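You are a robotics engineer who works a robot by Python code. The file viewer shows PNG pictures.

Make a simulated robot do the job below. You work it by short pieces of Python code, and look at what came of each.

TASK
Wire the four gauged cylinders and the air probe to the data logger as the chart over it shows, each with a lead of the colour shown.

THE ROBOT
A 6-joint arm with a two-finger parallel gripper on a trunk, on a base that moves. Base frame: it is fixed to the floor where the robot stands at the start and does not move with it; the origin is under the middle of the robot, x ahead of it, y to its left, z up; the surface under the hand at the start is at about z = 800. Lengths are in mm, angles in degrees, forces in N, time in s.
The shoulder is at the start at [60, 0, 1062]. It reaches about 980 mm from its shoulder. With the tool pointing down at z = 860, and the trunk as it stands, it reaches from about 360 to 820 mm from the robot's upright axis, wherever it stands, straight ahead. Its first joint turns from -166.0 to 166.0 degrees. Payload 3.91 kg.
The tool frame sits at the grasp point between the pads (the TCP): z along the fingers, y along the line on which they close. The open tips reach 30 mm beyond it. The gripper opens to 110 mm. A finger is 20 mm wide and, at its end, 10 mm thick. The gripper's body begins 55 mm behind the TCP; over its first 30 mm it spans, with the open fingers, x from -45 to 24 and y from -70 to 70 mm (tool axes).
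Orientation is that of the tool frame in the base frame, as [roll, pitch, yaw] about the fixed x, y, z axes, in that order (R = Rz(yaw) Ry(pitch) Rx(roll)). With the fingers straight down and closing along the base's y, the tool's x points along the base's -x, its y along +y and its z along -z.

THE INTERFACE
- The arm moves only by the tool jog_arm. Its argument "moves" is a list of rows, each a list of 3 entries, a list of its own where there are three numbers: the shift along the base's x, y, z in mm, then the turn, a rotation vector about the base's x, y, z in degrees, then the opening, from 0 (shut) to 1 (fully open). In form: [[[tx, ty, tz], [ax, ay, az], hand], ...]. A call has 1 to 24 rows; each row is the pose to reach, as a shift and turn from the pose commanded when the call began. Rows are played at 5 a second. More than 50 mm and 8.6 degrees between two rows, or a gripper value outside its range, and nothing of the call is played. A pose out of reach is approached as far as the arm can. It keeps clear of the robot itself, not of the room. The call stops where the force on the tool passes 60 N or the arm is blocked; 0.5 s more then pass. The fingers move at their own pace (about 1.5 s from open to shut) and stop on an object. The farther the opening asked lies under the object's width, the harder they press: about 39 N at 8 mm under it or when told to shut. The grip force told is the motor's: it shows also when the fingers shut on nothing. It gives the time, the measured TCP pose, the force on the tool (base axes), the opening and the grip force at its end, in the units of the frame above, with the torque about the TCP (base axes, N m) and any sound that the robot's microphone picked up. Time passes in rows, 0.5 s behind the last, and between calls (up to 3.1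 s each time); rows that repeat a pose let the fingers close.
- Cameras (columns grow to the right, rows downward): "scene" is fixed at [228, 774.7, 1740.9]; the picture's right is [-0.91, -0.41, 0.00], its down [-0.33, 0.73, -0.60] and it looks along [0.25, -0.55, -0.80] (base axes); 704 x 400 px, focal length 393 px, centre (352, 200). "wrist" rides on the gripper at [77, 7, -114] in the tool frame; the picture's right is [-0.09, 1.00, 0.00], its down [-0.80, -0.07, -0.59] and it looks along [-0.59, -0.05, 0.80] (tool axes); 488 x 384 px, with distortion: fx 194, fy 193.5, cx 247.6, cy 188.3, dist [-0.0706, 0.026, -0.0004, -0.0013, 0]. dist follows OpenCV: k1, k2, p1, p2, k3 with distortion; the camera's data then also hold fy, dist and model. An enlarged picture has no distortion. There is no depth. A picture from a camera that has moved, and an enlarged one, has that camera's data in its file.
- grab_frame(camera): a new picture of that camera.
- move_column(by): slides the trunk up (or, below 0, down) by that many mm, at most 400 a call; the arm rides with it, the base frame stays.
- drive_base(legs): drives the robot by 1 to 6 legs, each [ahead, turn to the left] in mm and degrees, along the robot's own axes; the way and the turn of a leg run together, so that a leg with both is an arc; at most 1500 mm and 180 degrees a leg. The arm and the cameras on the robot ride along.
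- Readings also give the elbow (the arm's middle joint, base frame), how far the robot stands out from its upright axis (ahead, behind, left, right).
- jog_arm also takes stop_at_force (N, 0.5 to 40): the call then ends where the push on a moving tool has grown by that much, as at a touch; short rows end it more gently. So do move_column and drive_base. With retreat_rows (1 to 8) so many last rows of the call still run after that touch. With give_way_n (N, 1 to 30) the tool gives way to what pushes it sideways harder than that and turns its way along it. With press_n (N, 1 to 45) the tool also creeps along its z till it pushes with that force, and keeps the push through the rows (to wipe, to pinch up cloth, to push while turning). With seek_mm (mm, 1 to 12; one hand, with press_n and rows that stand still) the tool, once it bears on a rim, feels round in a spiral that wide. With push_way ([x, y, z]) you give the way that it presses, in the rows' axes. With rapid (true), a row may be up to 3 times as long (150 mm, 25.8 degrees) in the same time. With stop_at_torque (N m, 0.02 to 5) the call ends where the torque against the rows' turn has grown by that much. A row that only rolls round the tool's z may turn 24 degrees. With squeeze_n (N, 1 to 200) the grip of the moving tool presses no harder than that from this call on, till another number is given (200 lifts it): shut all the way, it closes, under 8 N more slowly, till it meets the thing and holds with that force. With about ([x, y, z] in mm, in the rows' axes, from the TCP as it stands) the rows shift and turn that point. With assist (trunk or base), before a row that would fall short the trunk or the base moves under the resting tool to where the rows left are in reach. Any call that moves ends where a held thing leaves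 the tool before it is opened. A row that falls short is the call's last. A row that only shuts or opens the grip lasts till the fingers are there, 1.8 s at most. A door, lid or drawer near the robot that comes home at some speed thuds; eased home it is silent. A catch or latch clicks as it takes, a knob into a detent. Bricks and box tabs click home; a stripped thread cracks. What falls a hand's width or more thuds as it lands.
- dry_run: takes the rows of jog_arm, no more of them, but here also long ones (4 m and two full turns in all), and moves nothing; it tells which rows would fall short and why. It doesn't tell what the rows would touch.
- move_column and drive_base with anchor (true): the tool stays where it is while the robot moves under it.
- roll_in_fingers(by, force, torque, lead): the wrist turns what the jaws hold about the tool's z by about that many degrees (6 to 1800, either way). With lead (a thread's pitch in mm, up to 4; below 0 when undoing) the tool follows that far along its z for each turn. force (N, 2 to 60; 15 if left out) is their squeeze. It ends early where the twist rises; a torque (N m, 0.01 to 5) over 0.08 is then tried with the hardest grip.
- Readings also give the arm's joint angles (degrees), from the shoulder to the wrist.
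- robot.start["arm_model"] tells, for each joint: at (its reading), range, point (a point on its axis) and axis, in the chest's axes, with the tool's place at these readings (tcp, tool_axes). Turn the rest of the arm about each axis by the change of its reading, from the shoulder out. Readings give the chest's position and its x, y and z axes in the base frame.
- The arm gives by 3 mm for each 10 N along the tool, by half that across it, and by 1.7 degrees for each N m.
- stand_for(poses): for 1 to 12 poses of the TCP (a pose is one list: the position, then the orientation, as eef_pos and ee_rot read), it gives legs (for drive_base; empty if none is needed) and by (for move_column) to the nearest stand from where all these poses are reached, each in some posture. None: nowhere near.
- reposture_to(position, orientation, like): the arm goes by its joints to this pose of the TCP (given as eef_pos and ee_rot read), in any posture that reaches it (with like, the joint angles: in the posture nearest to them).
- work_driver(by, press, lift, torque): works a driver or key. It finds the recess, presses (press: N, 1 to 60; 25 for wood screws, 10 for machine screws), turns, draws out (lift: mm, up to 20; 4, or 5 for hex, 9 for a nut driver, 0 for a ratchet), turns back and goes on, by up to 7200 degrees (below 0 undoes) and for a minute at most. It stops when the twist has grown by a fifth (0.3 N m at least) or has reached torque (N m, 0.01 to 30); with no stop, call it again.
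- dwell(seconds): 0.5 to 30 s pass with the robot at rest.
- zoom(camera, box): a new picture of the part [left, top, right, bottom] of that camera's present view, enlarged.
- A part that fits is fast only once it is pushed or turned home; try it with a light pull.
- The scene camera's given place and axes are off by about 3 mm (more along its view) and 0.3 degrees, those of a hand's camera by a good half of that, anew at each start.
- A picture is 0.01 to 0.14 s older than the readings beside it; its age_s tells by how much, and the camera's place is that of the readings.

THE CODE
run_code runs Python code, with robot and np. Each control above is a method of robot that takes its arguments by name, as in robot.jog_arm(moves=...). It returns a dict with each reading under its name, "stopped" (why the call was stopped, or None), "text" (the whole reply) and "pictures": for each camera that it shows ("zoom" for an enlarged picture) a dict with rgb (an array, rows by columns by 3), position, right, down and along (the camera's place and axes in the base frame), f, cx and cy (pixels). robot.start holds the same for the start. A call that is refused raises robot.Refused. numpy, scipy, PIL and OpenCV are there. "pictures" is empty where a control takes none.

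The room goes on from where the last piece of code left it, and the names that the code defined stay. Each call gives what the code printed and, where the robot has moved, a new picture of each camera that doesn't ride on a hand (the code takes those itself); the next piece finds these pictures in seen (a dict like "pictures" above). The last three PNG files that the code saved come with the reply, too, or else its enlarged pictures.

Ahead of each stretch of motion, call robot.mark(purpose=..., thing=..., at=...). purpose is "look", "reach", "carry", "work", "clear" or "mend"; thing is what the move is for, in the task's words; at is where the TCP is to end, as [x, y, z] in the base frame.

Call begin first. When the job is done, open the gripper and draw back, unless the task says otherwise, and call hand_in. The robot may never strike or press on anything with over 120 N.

Request:
begin()

```text
The code runs in /workdir/runs/start0.
time_s: 0.0
eef_pos: [400.1, -277.2, 1140.8]
ee_rot: [180.0, -0.1, -180.0]
contact_force: [-0.5, -0.3, 0.0]
wrist_torque: [-0.03, 0.0, 0.0]
width: 110.0
grasp_force: 0.0
joint angles: [39.0, 6.6, 0.0, 106.4, 0.0, 67.0, -39.0]
elbow: [126.0, -52.5, 1454.7]
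trunk travel left (down, up): [-487.0, 123.0]
robot x, y, heading: [-2.1, -1.4, 0.1]
stands out: [456.0, 260.0, 263.0, 347.0]
chest position: [0.3, -0.1, 1062.7]
chest axes: [[1.0, 0.0, -0.0001], [0.0, 1.0, 0.0], [0.0001, 0.0, 1.0]]
at 0 s; pictures: scene
```

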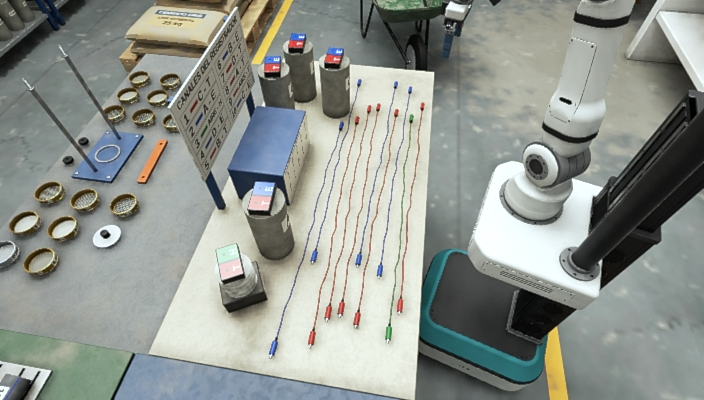

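```python
import pprint
from PIL import Image
pprint.pprint({k:v for k,v in robot.start.items() if k not in('pictures','text')})
print({k:v for k,v in robot.start['pictures']['scene'].items() if k!='rgb'})
r=robot.grab_frame(camera='wrist')
print({k:v for k,v in r['pictures']['wrist'].items() if k!='rgb'})
Image.fromarray(r['pictures']['wrist']['rgb']).resize((976,768),Image.LANCZOS).save('w.png')
z=robot.zoom(camera='scene',box=[150,0,450,400])
print({k:v for k,v in z['pictures']['zoom'].items() if k!='rgb'}, z['pictures']['zoom']['rgb'].shape)
Image.fromarray(z['pictures']['zoom']['rgb']).save('z.png')
z=robot.zoom(camera='scene',box=[160,0,290,190])
Image.fromarray(z['pictures']['zoom']['rgb']).save('z2.png')
```

```text
{'arm_model': {'at': [39.03, 6.63, 0.0, 106.37, 0.0, 67.0, -39.03],
               'axis': [[0.0001, 0.0, -1.0],
                        [0.6297, 0.7768, 0.0],
                        [0.0, 0.0, 0.0],
                        [0.6297, 0.7768, 0.0],
                        [0.7151, -0.5797, -0.3906],
                        [0.6297, 0.7769, 0.0],
                        [0.0, 0.0, -1.0]],
               'point': [[59.9, 0.0, -159.8],
                         [59.9, 0.0, 0.2],
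                         [70.7, -8.7, 119.4],
                         [125.0, -52.7, 393.1],
                         [221.1, -130.6, 381.7],
                         [401.0, -276.5, 283.4],
                         [401.0, -276.5, 213.4]],
               'range': [[-164.0, 164.0],
                         [-84.0, 118.0],
                         [0.0, 0.0],
                         [2.0, 147.0],
                         [-164.0, 164.0],
                         [-115.0, 115.0],
                         [-172.0, 172.0]],
               'slides': [False, False, False, False, False, False, False],
               'tcp': [401.0, -276.5, 78.4],
               'tool_axes': [[-1.0, 0.0, 0.0],
                             [0.0, 1.0, 0.0],
                             [0.0, 0.0, -1.0]]},
 'chest axes': [[1.0, 0.0, -0.0001], [0.0, 1.0, 0.0], [0.0001, 0.0, 1.0]],
 'chest position': [0.3, -0.1, 1062.7],
 'contact_force': [-0.5, -0.3, 0.0],
 'ee_rot': [180.0, -0.1, -180.0],
 'eef_pos': [400.1, -277.2, 1140.8],
 'elbow': [126.0, -52.5, 1454.7],
 'grasp_force': 0.0,
 'joint angles': [39.0, 6.6, 0.0, 106.4, 0.0, 67.0, -39.0],
 'robot x, y, heading': [-2.1, -1.4, 0.1],
 'stands out': [456.0, 260.0, 263.0, 347.0],
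 'stopped': None,
 'time_s': 0.0,
 'trunk travel left (down, up)': [-487.0, 123.0],
 'width': 110.0,
 'wrist_torque': [-0.03, 0.0, 0.0]}
{'position': array([ 228. ,  774.7, 1740.9]), 'right': array([-0.9115, -0.4112,  0.    ]), 'down': array([-0.3284,  0.728 , -0.6018]), 'along': array([ 0.2475, -0.5486, -0.7986]), 'f': 393.0, 'cx': 352.0, 'cy': 200.0, 'age_s': 0.038}
{'position': array([ 324.4, -270. , 1253.1]), 'right': array([ 0.0882,  0.9961, -0.0014]), 'down': array([ 0.8014, -0.0701,  0.5941]), 'along': array([ 0.5917, -0.0536, -0.8044]), 'f': 194.0, 'cx': 247.6, 'cy': 188.3, 'fy': 193.5, 'dist': array([-0.0706,  0.026 , -0.0004, -0.0013,  0.    ]), 'model': 'radial', 'age_s': 0.014}
{'position': array([ 228. ,  774.7, 1740.9]), 'right': array([-0.9115, -0.4112,  0.    ]), 'down': array([-0.3284,  0.728 , -0.6018]), 'along': array([ 0.2475, -0.5486, -0.7986]), 'f': 393.0, 'cx': 352.0, 'cy': 200.0, 'age_s': 0.038} (400, 704, 3)
at 0 s; pictures: w.png, z.png, z2.png
```

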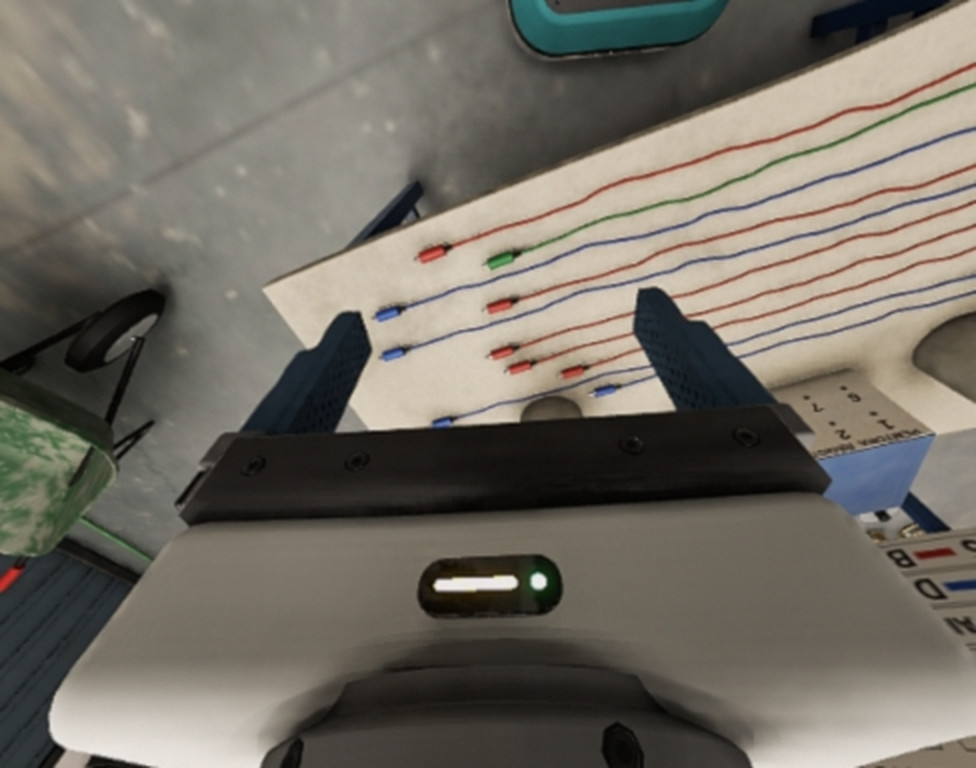

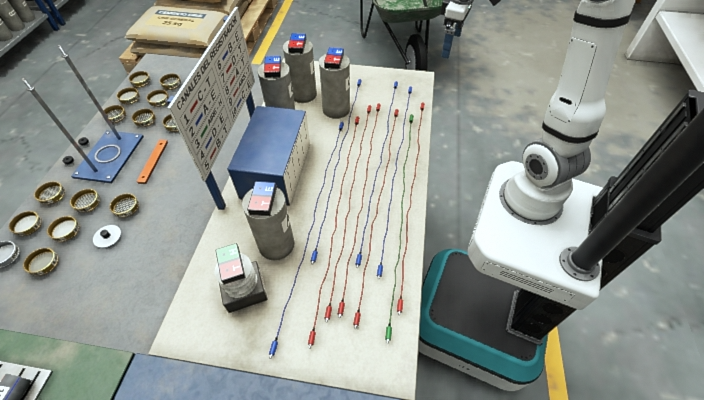

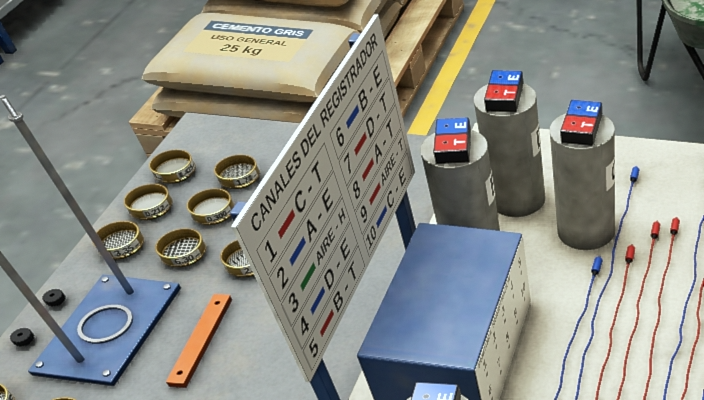

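```python
def zoom(box,name,cam='scene',s=2):
    z=robot.zoom(camera=cam,box=box)['pictures']['zoom']
    im=Image.fromarray(z['rgb']); im.resize((int(im.width*s),int(im.height*s)),Image.LANCZOS).save(name)
    print(name,{k:(v if k in('f','cx','cy') else '') for k,v in z.items() if k in('f','cx','cy')},z['rgb'].shape)
    return z
z1=zoom([130,20,306,120],'z1.png')
z2=zoom([130,90,306,190],'z2.png')
z3=zoom([240,25,364,95],'z3.png')
```

```text
z1.png {'f': 1572.0, 'cx': 888.0, 'cy': 720.0} (400, 704, 3)
z2.png {'f': 1572.0, 'cx': 888.0, 'cy': 440.0} (400, 704, 3)
z3.png {'f': 2231.2, 'cx': 635.9, 'cy': 994.8} (400, 704, 3)
at 0 s; pictures: z1.png, z2.png, z3.png
```

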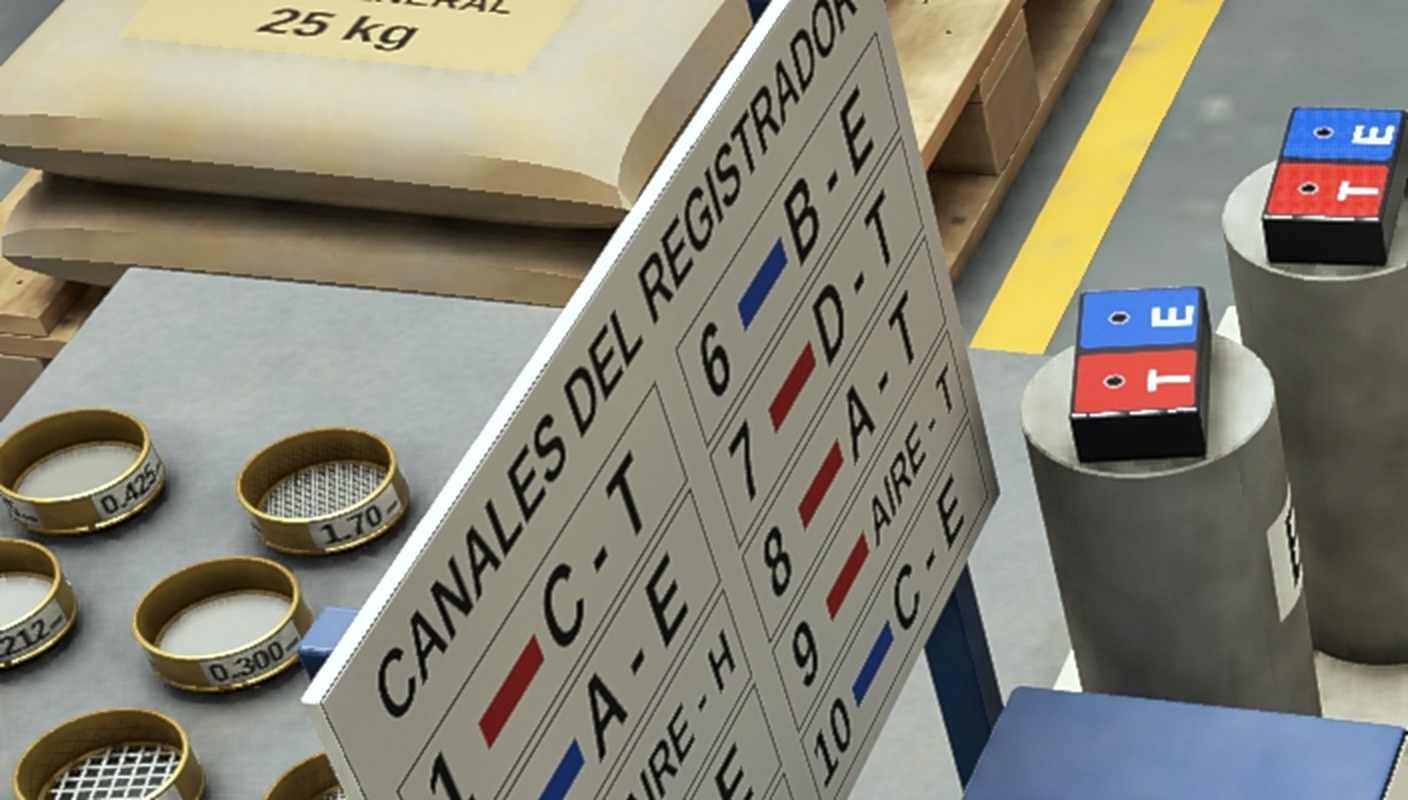

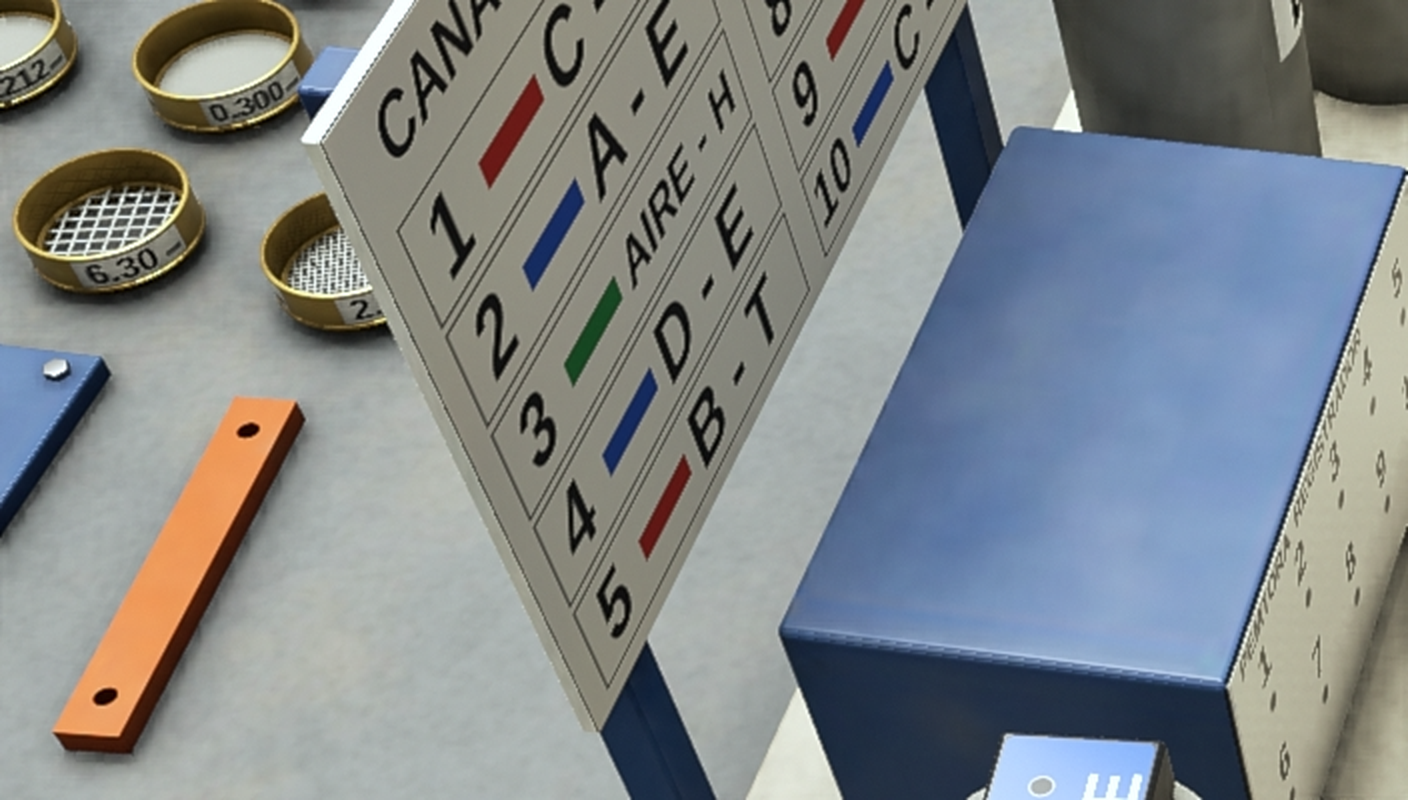

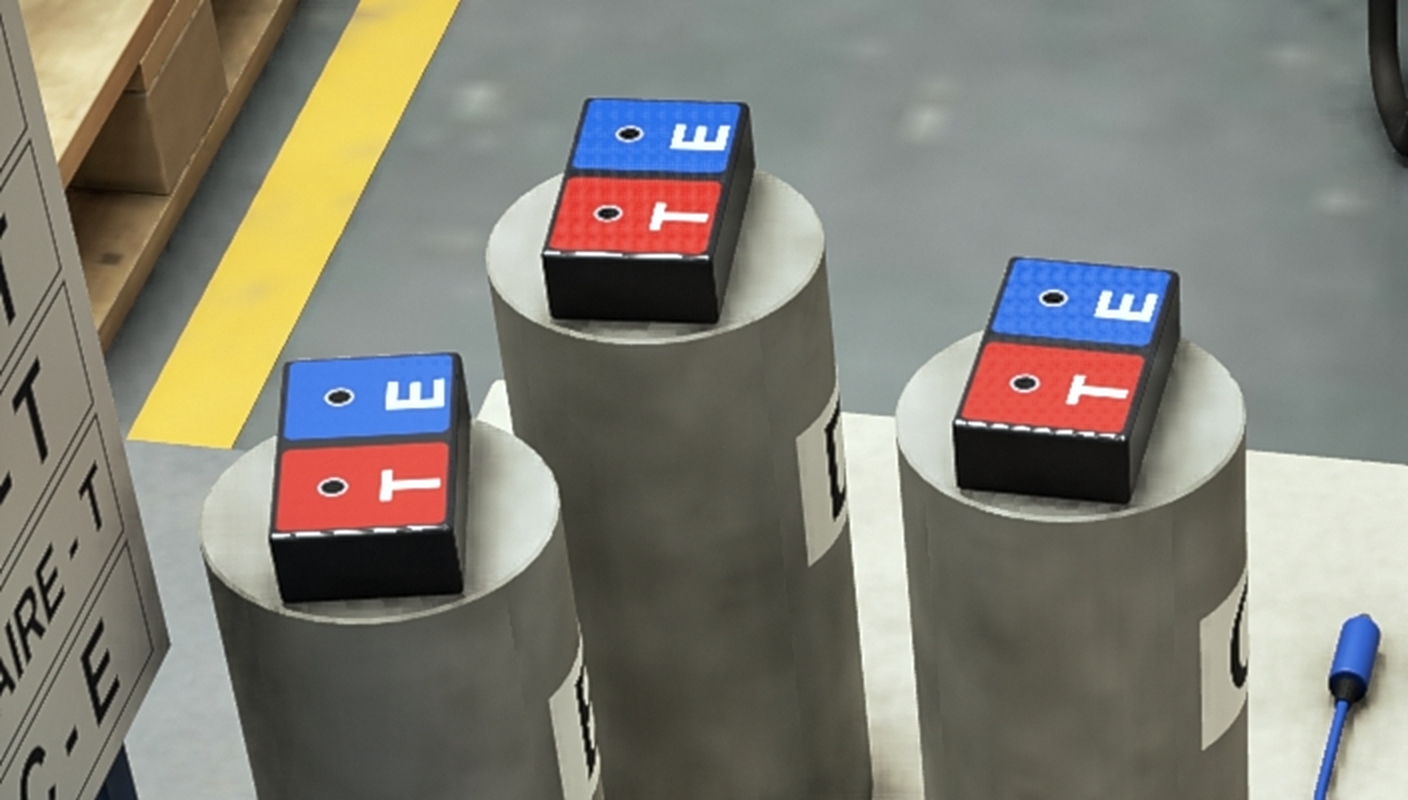

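```python
z4=zoom([200,110,376,210],'z1.png')
z5=zoom([150,175,388,320],'z2.png')
z6=zoom([250,270,426,370],'z3.png')
```

```text
z1.png {'f': 1572.0, 'cx': 608.0, 'cy': 360.0} (400, 704, 3)
z2.png {'f': 1084.1, 'cx': 581.0, 'cy': 69.0} (400, 704, 3)
z3.png {'f': 1572.0, 'cx': 408.0, 'cy': -280.0} (400, 704, 3)
at 0 s; pictures: z1.png, z2.png, z3.png
```

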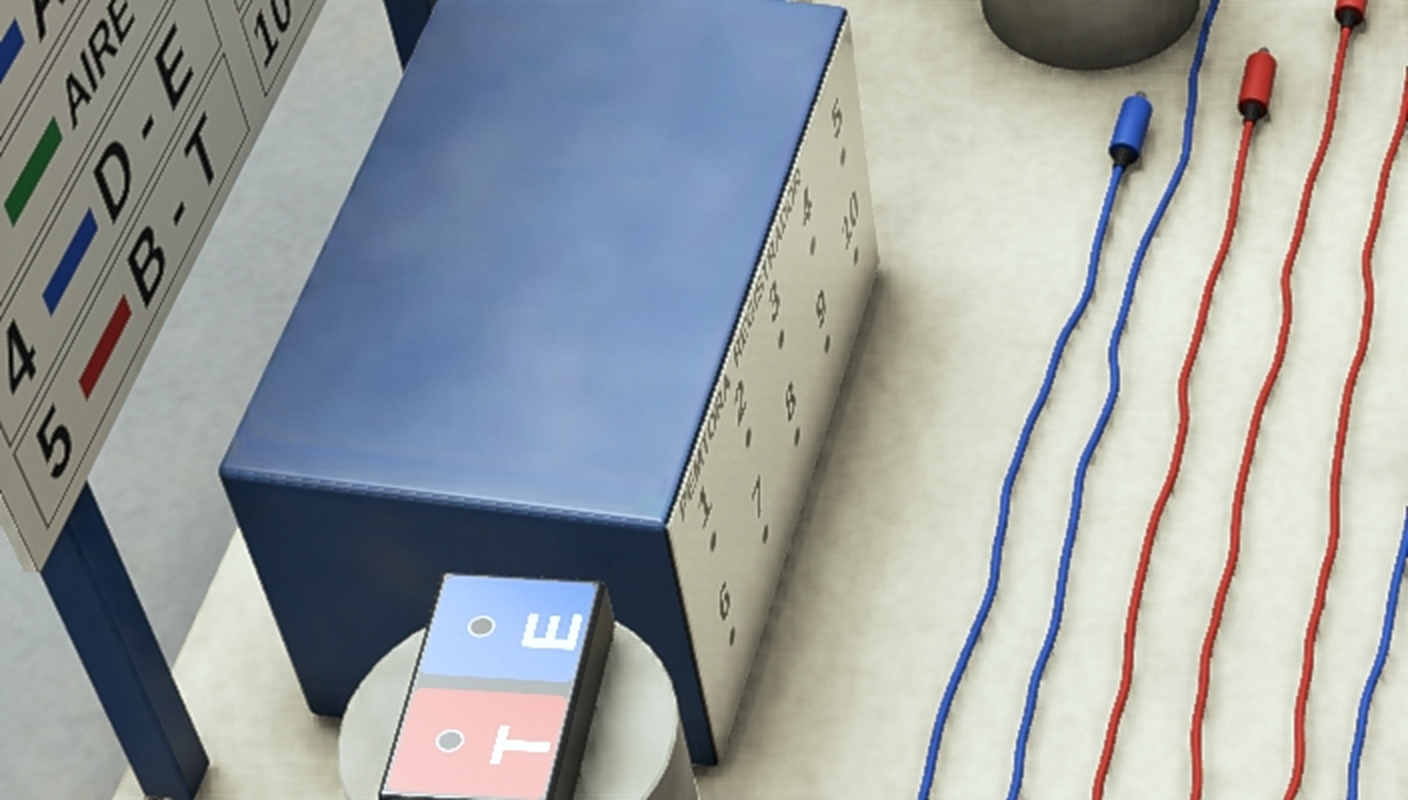

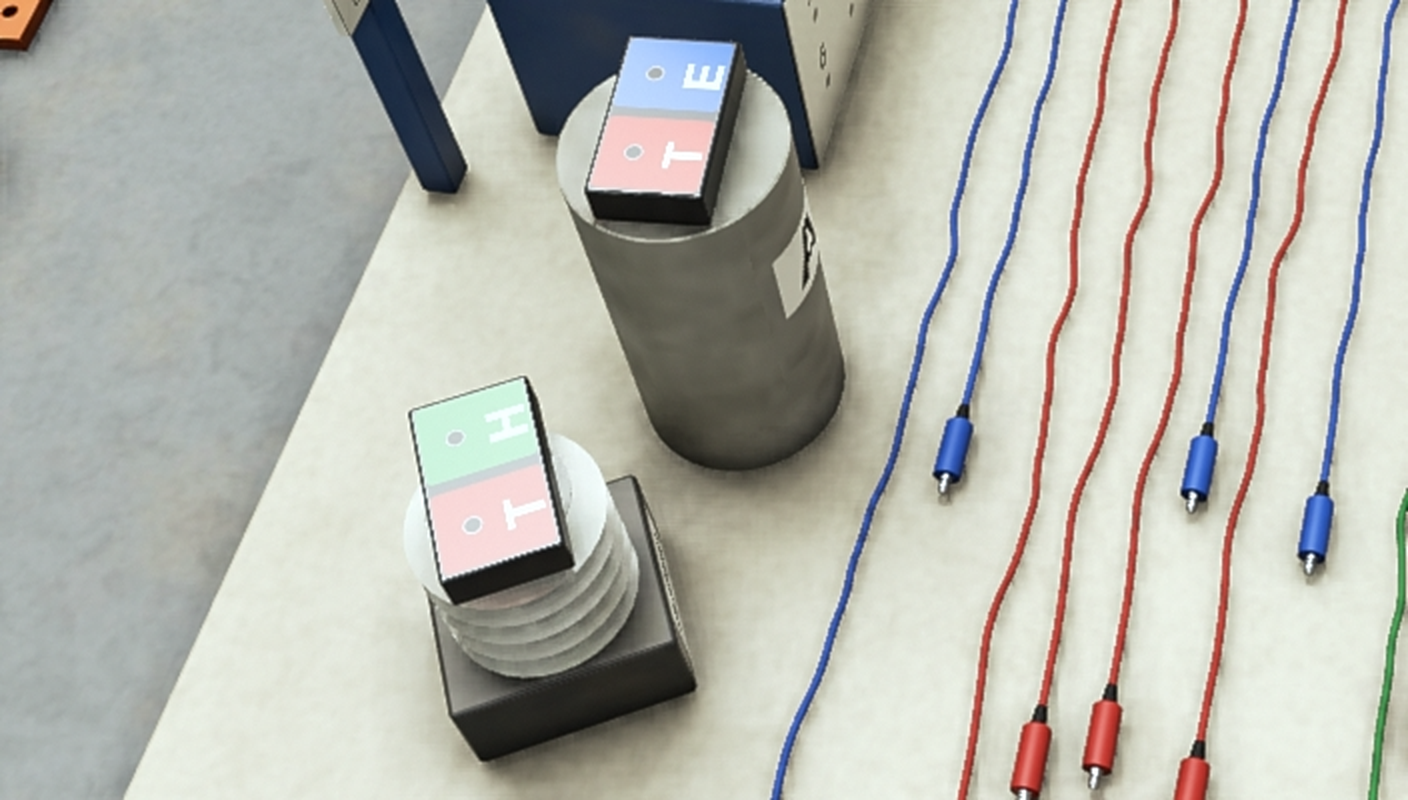

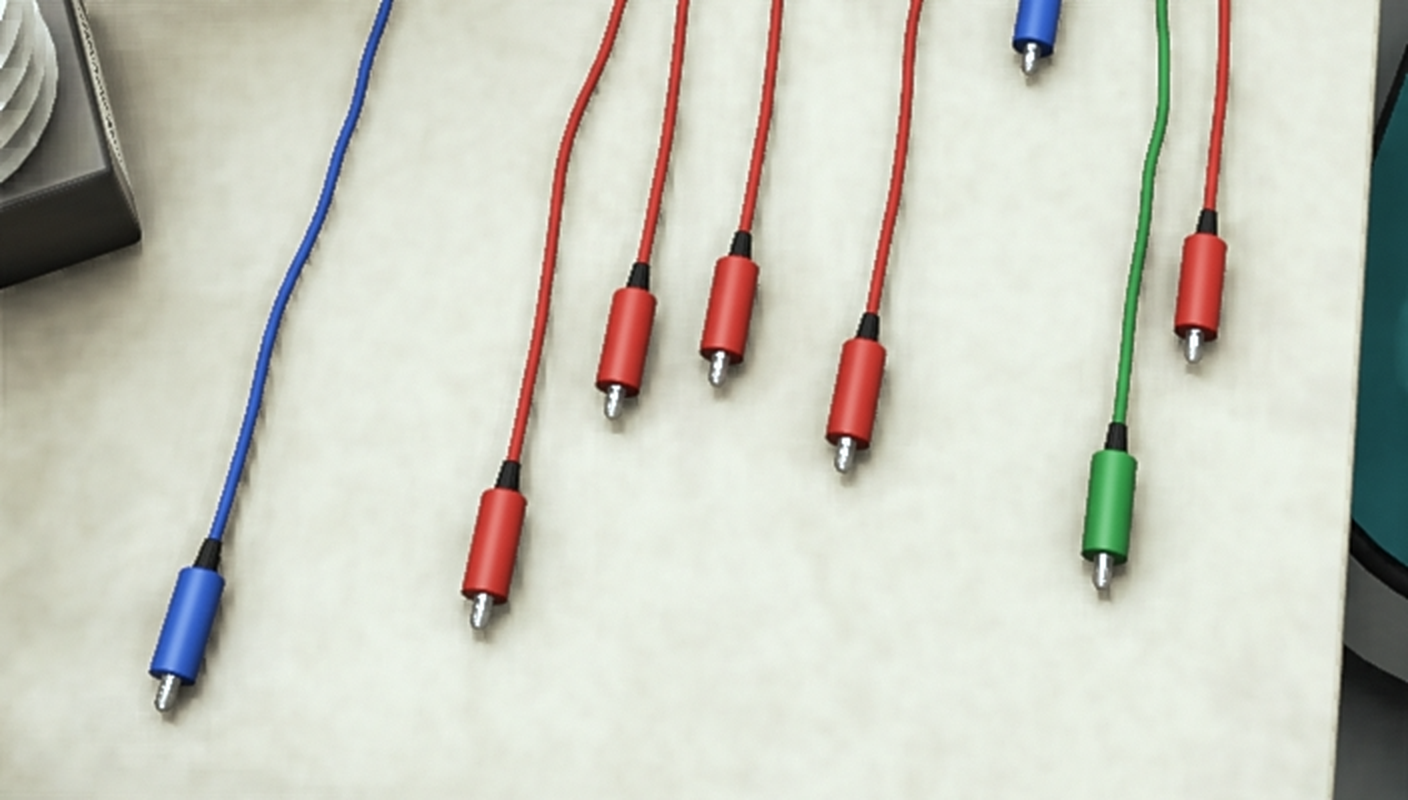

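```python
import cv2, pickle
from scipy.spatial.transform import Rotation as Rot
def ray(p,u,v):
    x=(u-p['cx'])/p['f']; y=(v-p['cy'])/p.get('fy',p['f'])
    if p.get('dist') is not None and np.any(p['dist']):
        K=np.array([[p['f'],0,p['cx']],[0,p['fy'],p['cy']],[0,0,1.]])
        x,y=cv2.undistortPoints(np.array([[[u,v]]],float),K,np.array(p['dist'],float))[0,0]
    d=x*np.array(p['right'])+y*np.array(p['down'])+np.array(p['along'])
    return np.array(p['position'],float),d/np.linalg.norm(d)
def onz(p,u,v,z):
    o,d=ray(p,u,v); return o+d*(z-o[2])/d[2]
def onplane(p,u,v,P,n):
    o,d=ray(p,u,v); return o+d*((np.array(P)-o)@n)/(d@n)
def proj(p,X):
    X=np.atleast_2d(np.array(X,float))-p['position']
    c=np.stack([X@p['right'],X@p['down'],X@p['along']],1)
    x=c[:,0]/c[:,2]; y=c[:,1]/c[:,2]
    if p.get('dist') is not None and np.any(p['dist']):
        k1,k2,p1,p2,k3=p['dist']; r2=x*x+y*y; s=1+k1*r2+k2*r2*r2+k3*r2**3
        x,y=x*s+2*p1*x*y+p2*(r2+2*x*x), y*s+p1*(r2+2*y*y)+2*p2*x*y
    return np.stack([x*p['f']+p['cx'],y*p.get('fy',p['f'])+p['cy']],1)
def mosaic(x0=140,y0=20,nx=3,ny=6):
    # 5.5x tiles : 128 x 72.7 px ; use 4x? use 176x100 tiles at 4x
    pass
def scene4(x0=120,y0=0,nx=2,ny=4):
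    M=np.zeros((400*ny,704*nx,3),np.uint8)
    for i in range(nx):
        for j in range(ny):
            z=robot.zoom(camera='scene',box=[x0+176*i,y0+100*j,x0+176*(i+1),y0+100*(j+1)])['pictures']['zoom']
            M[400*j:400*(j+1),704*i:704*(i+1)]=z['rgb']
            if i==0 and j==0: p={k:v for k,v in z.items()}
    p['rgb']=M
    return p
S0=scene4()
print({k:v for k,v in S0.items() if k!='rgb'})
Image.fromarray(S0['rgb']).save('S0.png')
def ortho(p,z,xr,yr,s=1.5):
    # top view: up = +x, left = +y
    H=int((xr[1]-xr[0])*s); W=int((yr[1]-yr[0])*s)
    X=xr[1]-np.arange(H)/s; Y=yr[1]-np.arange(W)/s
    XX,YY=np.meshgrid(X,Y,indexing='ij')
    uv=proj(p,np.stack([XX.ravel(),YY.ravel(),np.full(XX.size,z)],1)).astype(np.float32).reshape(H,W,2)
    im=cv2.remap(p['rgb'],uv[...,0],uv[...,1],cv2.INTER_LINEAR)
    for x in range(int(np.ceil(xr[0]/100)*100),int(xr[1])+1,100):
        r=int((xr[1]-x)*s); cv2.line(im,(0,r),(W,r),(255,255,0),1); cv2.putText(im,str(x),(2,r-2),0,0.5,(255,0,255),1)
    for y in range(int(np.ceil(yr[0]/100)*100),int(yr[1])+1,100):
        c=int((yr[1]-y)*s); cv2.line(im,(c,0),(c,H),(255,255,0),1); cv2.putText(im,str(y),(c+2,14),0,0.5,(255,0,255),1)
    return im
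Image.fromarray(ortho(S0,800,(50,1100),(-650,800),1.0)).save('o.png')
```

```text
{'position': array([ 228. ,  774.7, 1740.9]), 'right': array([-0.9115, -0.4112,  0.    ]), 'down': array([-0.3284,  0.728 , -0.6018]), 'along': array([ 0.2475, -0.5486, -0.7986]), 'f': 1572.0, 'cx': 928.0, 'cy': 800.0, 'age_s': 0.038}
at 0 s; pictures: S0.png, o.png
```

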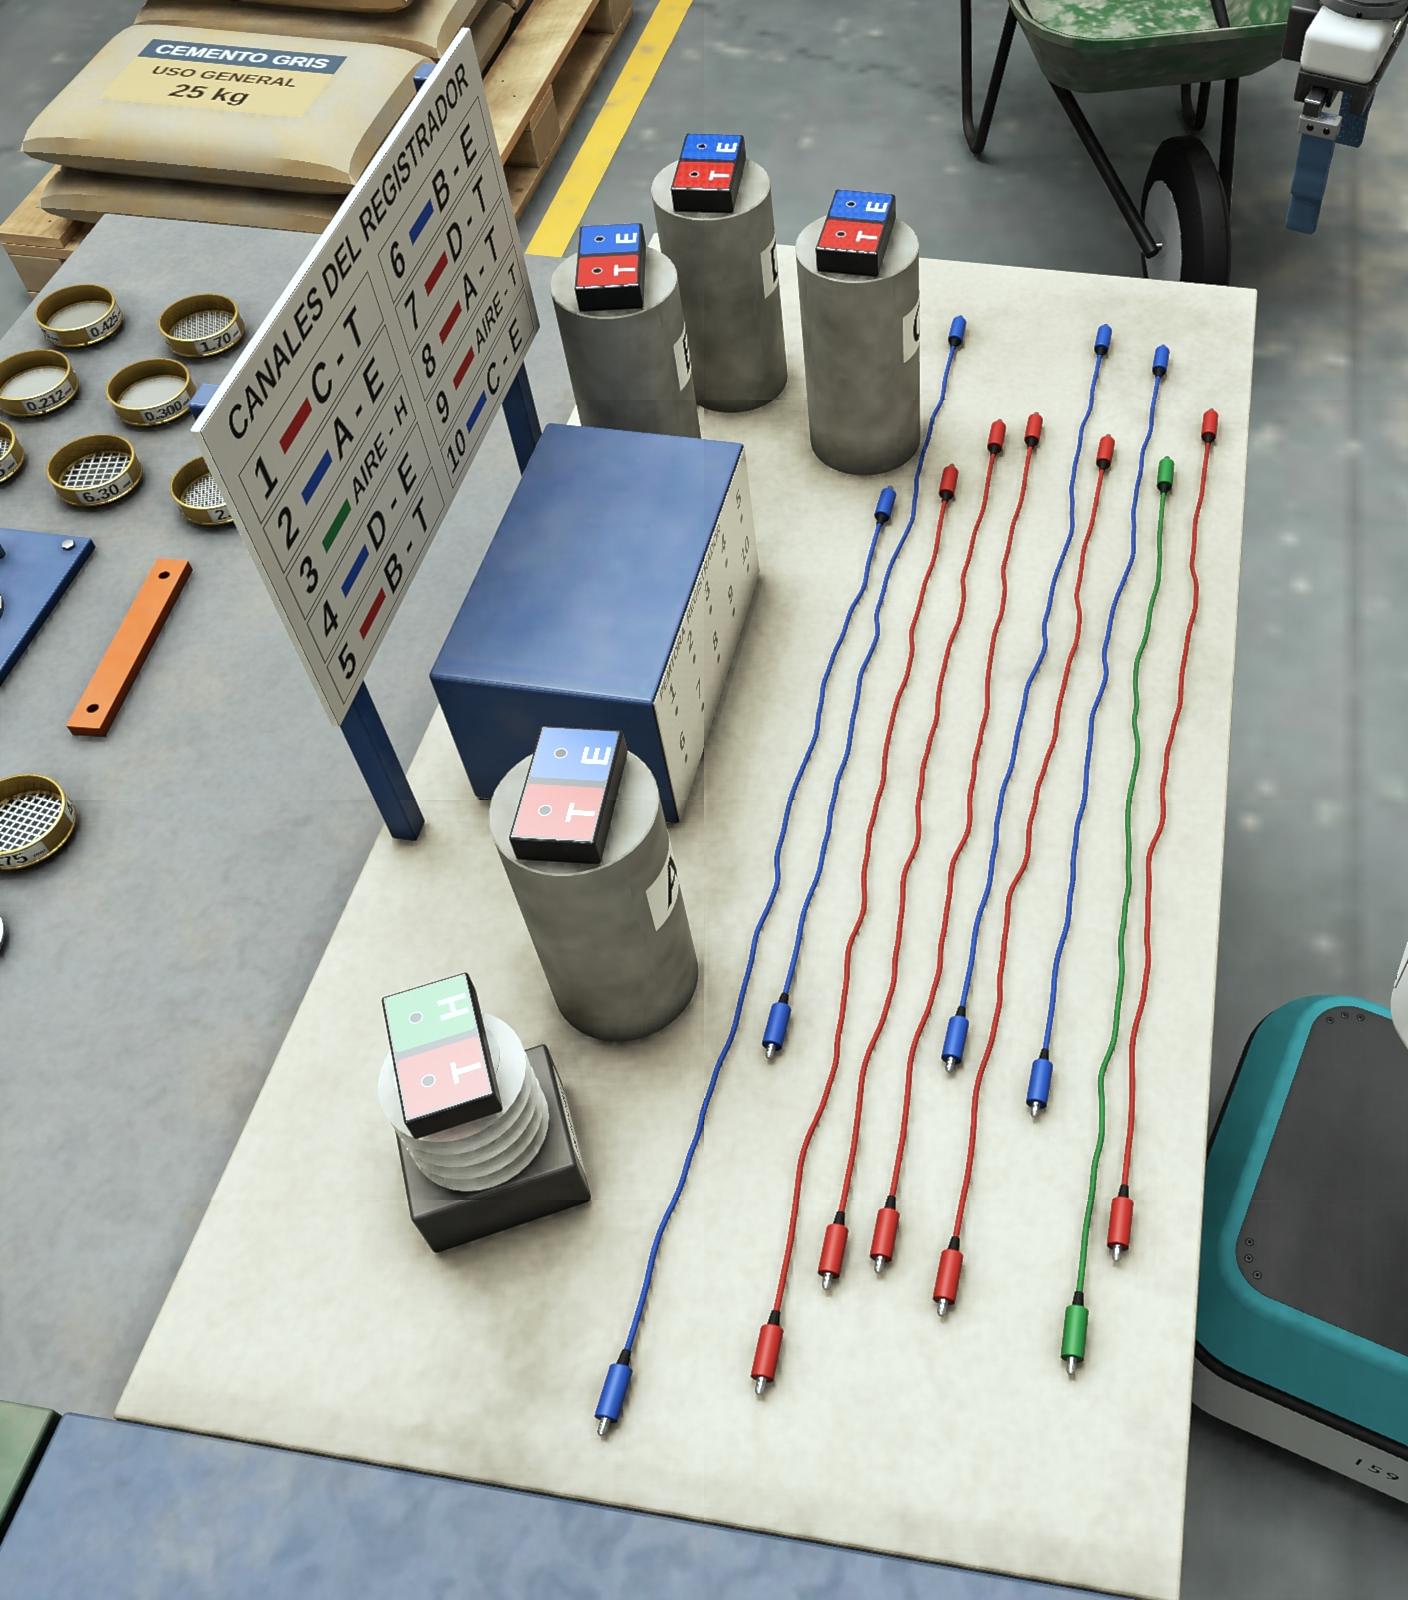

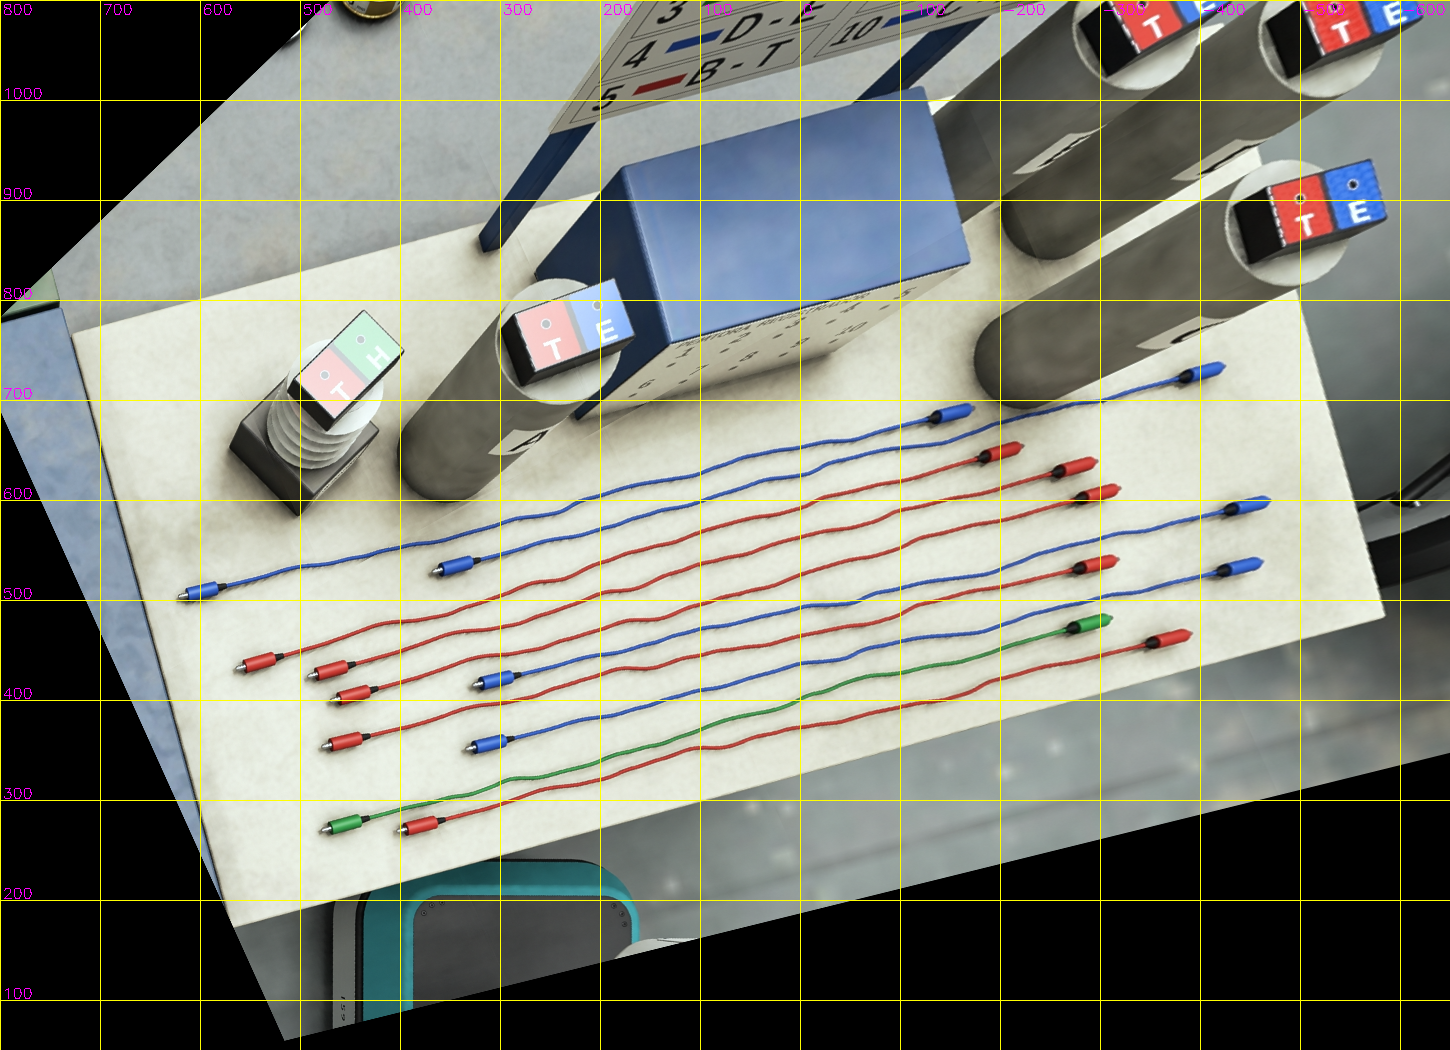

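```python
def wz(box,name=None,s=2):
    z=robot.zoom(camera='wrist',box=box)['pictures']['zoom']
    if name:
        im=Image.fromarray(z['rgb']); im.resize((int(im.width*s),int(im.height*s)),Image.LANCZOS).save(name)
    return z
W0a=wz([170,100,322,220],'z1.png')
W0b=wz([366,150,488,246],'z2.png')
print({k:v for k,v in W0a.items() if k!='rgb'},W0a['rgb'].shape)
print({k:v for k,v in W0b.items() if k!='rgb'})
g=zoom([400,0,517,67],'z3.png')
```

```text
{'position': array([ 324.4, -270. , 1253.1]), 'right': array([ 0.0882,  0.9961, -0.0014]), 'down': array([ 0.8014, -0.0701,  0.5941]), 'along': array([ 0.5917, -0.0536, -0.8044]), 'f': 608.5, 'cx': 248.6, 'cy': 284.1, 'age_s': 0.014} (385, 488, 3)
{'position': array([ 324.4, -270. , 1253.1]), 'right': array([ 0.0882,  0.9961, -0.0014]), 'down': array([ 0.8014, -0.0701,  0.5941]), 'along': array([ 0.5917, -0.0536, -0.8044]), 'f': 720.2, 'cx': -451.6, 'cy': 154.2, 'age_s': 0.014}
z3.png {'f': 2346.3, 'cx': -283.8, 'cy': 1194.0} (400, 704, 3)
at 0 s; pictures: z1.png, z2.png, z3.png
```

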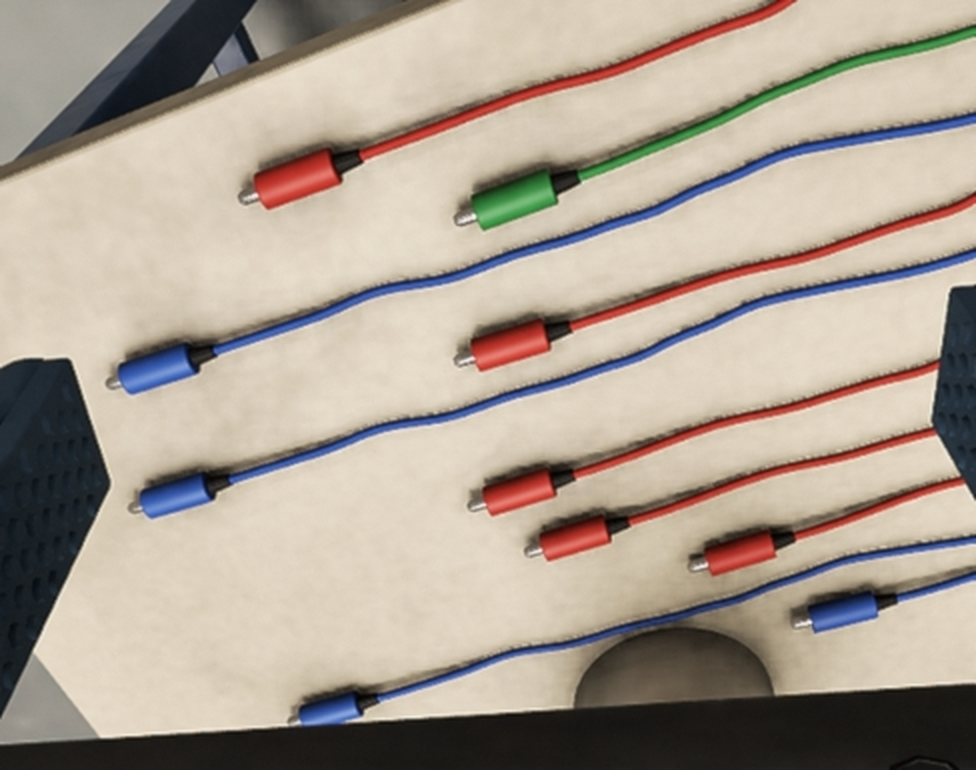

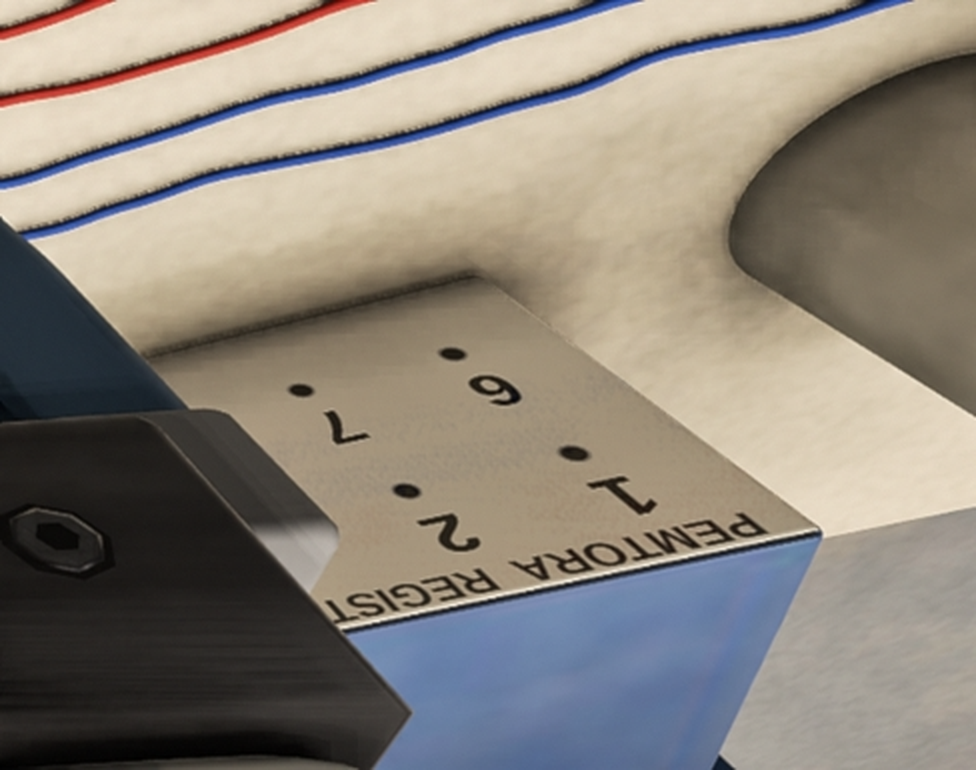

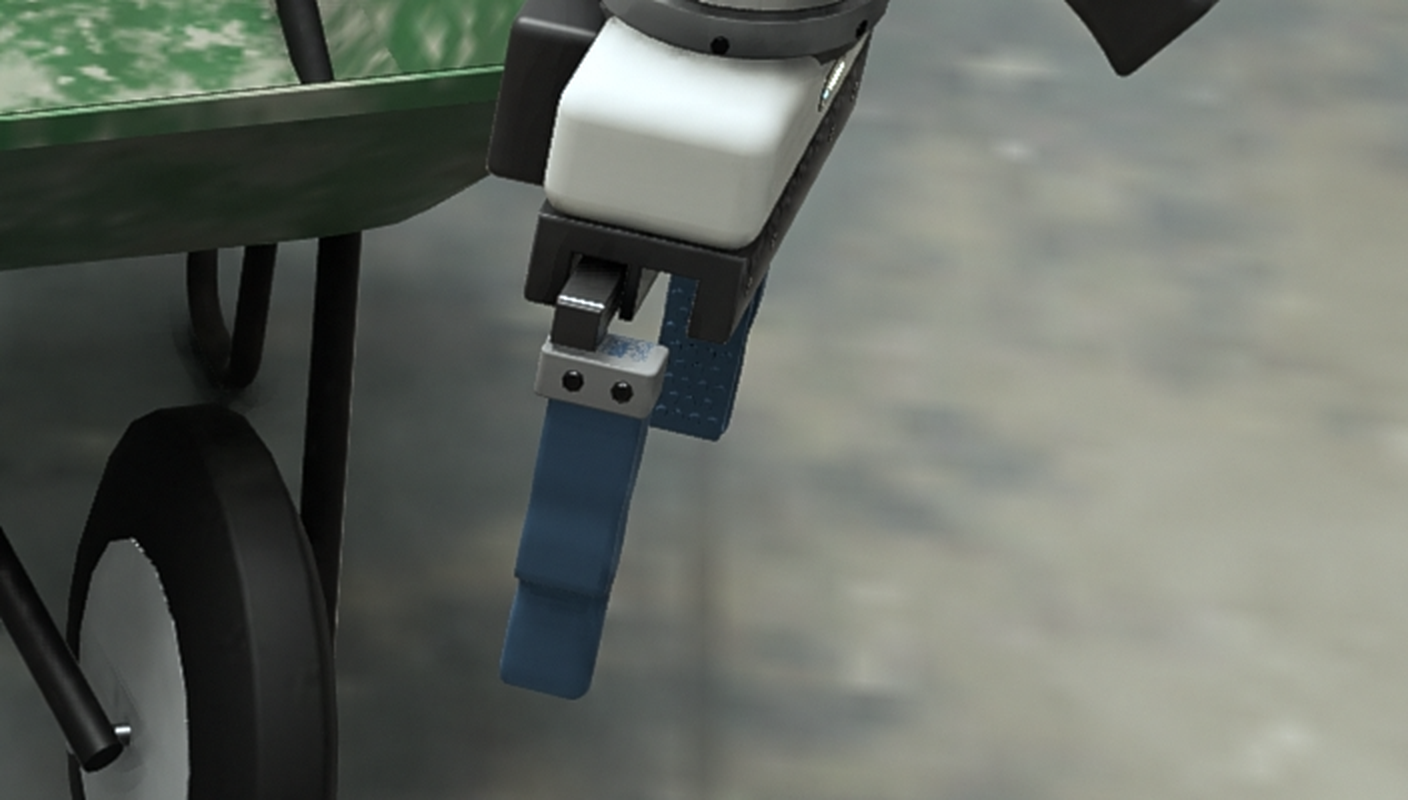

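```python
np.set_printoptions(precision=1,suppress=True,linewidth=160)
def tri(rays):
    A=np.zeros((3,3));b=np.zeros(3)
    for o,d in rays:
        M=np.eye(3)-np.outer(d,d);A+=M;b+=M@o
    X=np.linalg.solve(A,b)
    return X,[float(np.round(np.linalg.norm(np.cross(X-o,d)),1)) for o,d in rays]
pairs={'red5':((1210,425),(298,178)),'green':((1165,472),(514,199)),'blue4':((1161,360),(157,368)),'red4':((1105,451),(511,345)),'blue3':((1103,339),(175,496)),'red3':((1034,428),(519,491)),'red2':((996,435),(574,538)),'red1':((948,481),(740,553)),'blue1':((885,503),(843,611))}
for k,(a,b) in pairs.items():
    print(k,tri([ray(S0,*a),ray(W0a,b[0]/2,b[1]/2)]))
# logger: z4 crop coordinates (2x)
for k,(a,b) in {'1':((712,541),(574,453)),'2':((748,437),(406,491)),'6':((732,636),(452,354)),'7':((765,535),(301,390)),'top':((667,527),(821,535)),'bot':((718,765),(478,274))}.items():
    print(k,tri([ray(z4,a[0]/2,a[1]/2),ray(W0b,b[0]/2,b[1]/2)]))
for k,uv in {'TL':(115,1418),'NL':(1178,1598),'NR':(1256,290),'FR':(655,235)}.items(): print(k,onz(S0,*uv,800))
```

```text
red5 (array([ 462.2, -355.5,  812.3]), [4.0, 4.0])
green (array([ 477.5, -278.1,  812.9]), [3.1, 3.1])
blue4 (array([ 532.5, -425.1,  813.5]), [3.7, 3.7])
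red4 (array([ 535.6, -283.7,  812.4]), [3.5, 3.5])
blue3 (array([ 592.7, -432.4,  814. ]), [3.6, 3.6])
red3 (array([ 604. , -285.7,  813.5]), [3.1, 3.1])
red2 (array([ 631.4, -263.6,  812.7]), [2.8, 2.8])
red1 (array([ 646.3, -190.5,  812.3]), [2.8, 2.8])
blue1 (array([ 684.1, -142.3,  812.2]), [2.4, 2.4])
1 (array([688.3, 191.9, 893.3]), [2.8, 2.8])
2 (array([701. , 143.5, 893.6]), [2.9, 2.9])
6 (array([688.2, 191.8, 839.7]), [3.1, 3.1])
7 (array([701. , 144.1, 839.6]), [3.2, 3.2])
top (array([681.3, 223.7, 939.4]), [3.8, 3.8])
bot (array([680.9, 224. , 803.6]), [3.0, 3.0])
TL [764.1 729.5 800. ]
NL [173.3 566.4 800. ]
NR [ 483.5 -582.9  800. ]
FR [1074.4 -419.1  800. ]
at 0 s; pictures: none, as the robot has not moved
```

```python
TH=np.radians(15.1); A_=np.array([np.cos(TH),np.sin(TH),0]); B_=np.array([-np.sin(TH),np.cos(TH),0]); Z_=np.array([0,0,1.])
def ab(X): X=np.array(X); return np.array([X@A_,X@B_,X[2]])
def xy(a,b,z): return a*A_+b*B_+z*Z_
# cylinders: front bottom point and front top point on the same vertical
for k,(bot,top) in {'A':((620,1040),(568,875)),'C':((862,473),(856,284)),'D':((732,411),(708,221))}.items():
    P=onz(S0,*bot,804); o,d=ray(S0,*top); t=((P-o)[:2]@d[:2])/(d[:2]@d[:2]); print(k,P,o+t*d)
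# box height : front bottom / top corners
for k,(bot,top) in {'Cbox':((1130,502),(1128,435)),'Dbox':((717,322),(713,260)),'Bbox':((462,593),(452,526))}.items():
    P=onz(z3,bot[0]/2,bot[1]/2,1004); o,d=ray(z3,top[0]/2,top[1]/2); t=((P-o)[:2]@d[:2])/(d[:2]@d[:2]); print(k,P,o+t*d)
sockpx={'B-E':(z3,339,397),'B-T':(z3,332,487),'D-E':(z3,629,133),'D-T':(z3,608,213),'C-E':(z3,1053,298),'C-T':(z3,1024,383),'A-E':(z4,481,626),'A-T':(z4,450,741),'AIRE-H':(z5,455,438),'AIRE-T':(z5,472,525)}
for k,(p,u,v) in sockpx.items(): print(k,ab(onz(p,u/2,v/2,1032)))
# air probe: base corners
c=[onz(z5,u/2,v/2,804) for u,v in((483,762),(696,688))]; print(c)
P=c[1]; o,d=ray(z5,672/2,655/2)
for z in (940,960,980,1000,1020): print(z,[onz(z5,u/2,v/2,z) for u,v in((409,412),(526,377),(561,541),(443,580))], np.linalg.norm(onz(z5,455/2,438/2,z)-onz(z5,472/2,525/2,z)))
print([onz(z5,u/2,v/2,1032) for u,v in((630,38),(738,42),(702,195),(587,190))])
for k,(u,v,z) in {'chart bl':(340,726,None)}.items(): pass
print('post',ab(onz(S0,405,835,804)))
```

```text
A [623.6 399.2 804. ] [622.9 398.5 999.4]
C [ 720.6 -175.2  804. ] [ 719.  -176.   997.5]
D [ 866.  -202.3  804. ] [ 866.2 -202.1  998.6]
Cbox [ 703.6 -184.3 1004. ] [ 703.6 -184.3 1025. ]
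Dbox [ 849.1 -213.7 1004. ] [ 848.4 -214.2 1023.5]
Bbox [ 850.7  -72.8 1004. ] [ 850.4  -73.  1024.9]
B-E [ 844.3 -334.  1032. ]
B-T [ 834.5 -294.  1032. ]
D-E [ 798.6 -474.2 1032. ]
D-T [ 794.3 -432.8 1032. ]
C-E [ 661.5 -411.4 1032. ]
C-T [ 661.6 -370.2 1032. ]
A-E [ 722.2  161.5 1032. ]
A-T [ 718.4  202.8 1032. ]
AIRE-H [ 743.7  340.5 1032. ]
AIRE-T [ 725.1  373.5 1032. ]
[array([650.7, 571.9, 804. ]), array([582.7, 503.3, 804. ])]
940 [array([706.5, 487.4, 940. ]), array([671.2, 452.7, 940. ]), array([614.3, 511.4, 940. ]), array([647.7, 545.3, 940. ])] 42.865560583084275
960 [array([694.5, 494.5, 960. ]), array([660.2, 460.8, 960. ]), array([604.6, 518. , 960. ]), array([637.2, 551.1, 960. ])] 41.79512580762948
980 [array([682.6, 501.7, 980. ]), array([649.1, 468.8, 980. ]), array([595. , 524.6, 980. ]), array([626.8, 556.8, 980. ])] 40.724691032174775
1000 [array([ 670.6,  508.9, 1000. ]), array([ 638. ,  476.8, 1000. ]), array([ 585.3,  531.1, 1000. ]), array([ 616.3,  562.5, 1000. ])] 39.65425625672007
1020 [array([ 658.7,  516.1, 1020. ]), array([ 627. ,  484.9, 1020. ]), array([ 575.7,  537.7, 1020. ]), array([ 605.8,  568.3, 1020. ])] 38.583821481265275
[array([ 675.2,  332.1, 1032. ]), array([ 632.3,  315.2, 1032. ]), array([ 604.2,  389.8, 1032. ]), array([ 647.7,  406.7, 1032. ])]
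post [908.4  84.5 804. ]
at 0 s; pictures: none, as the robot has not moved
```

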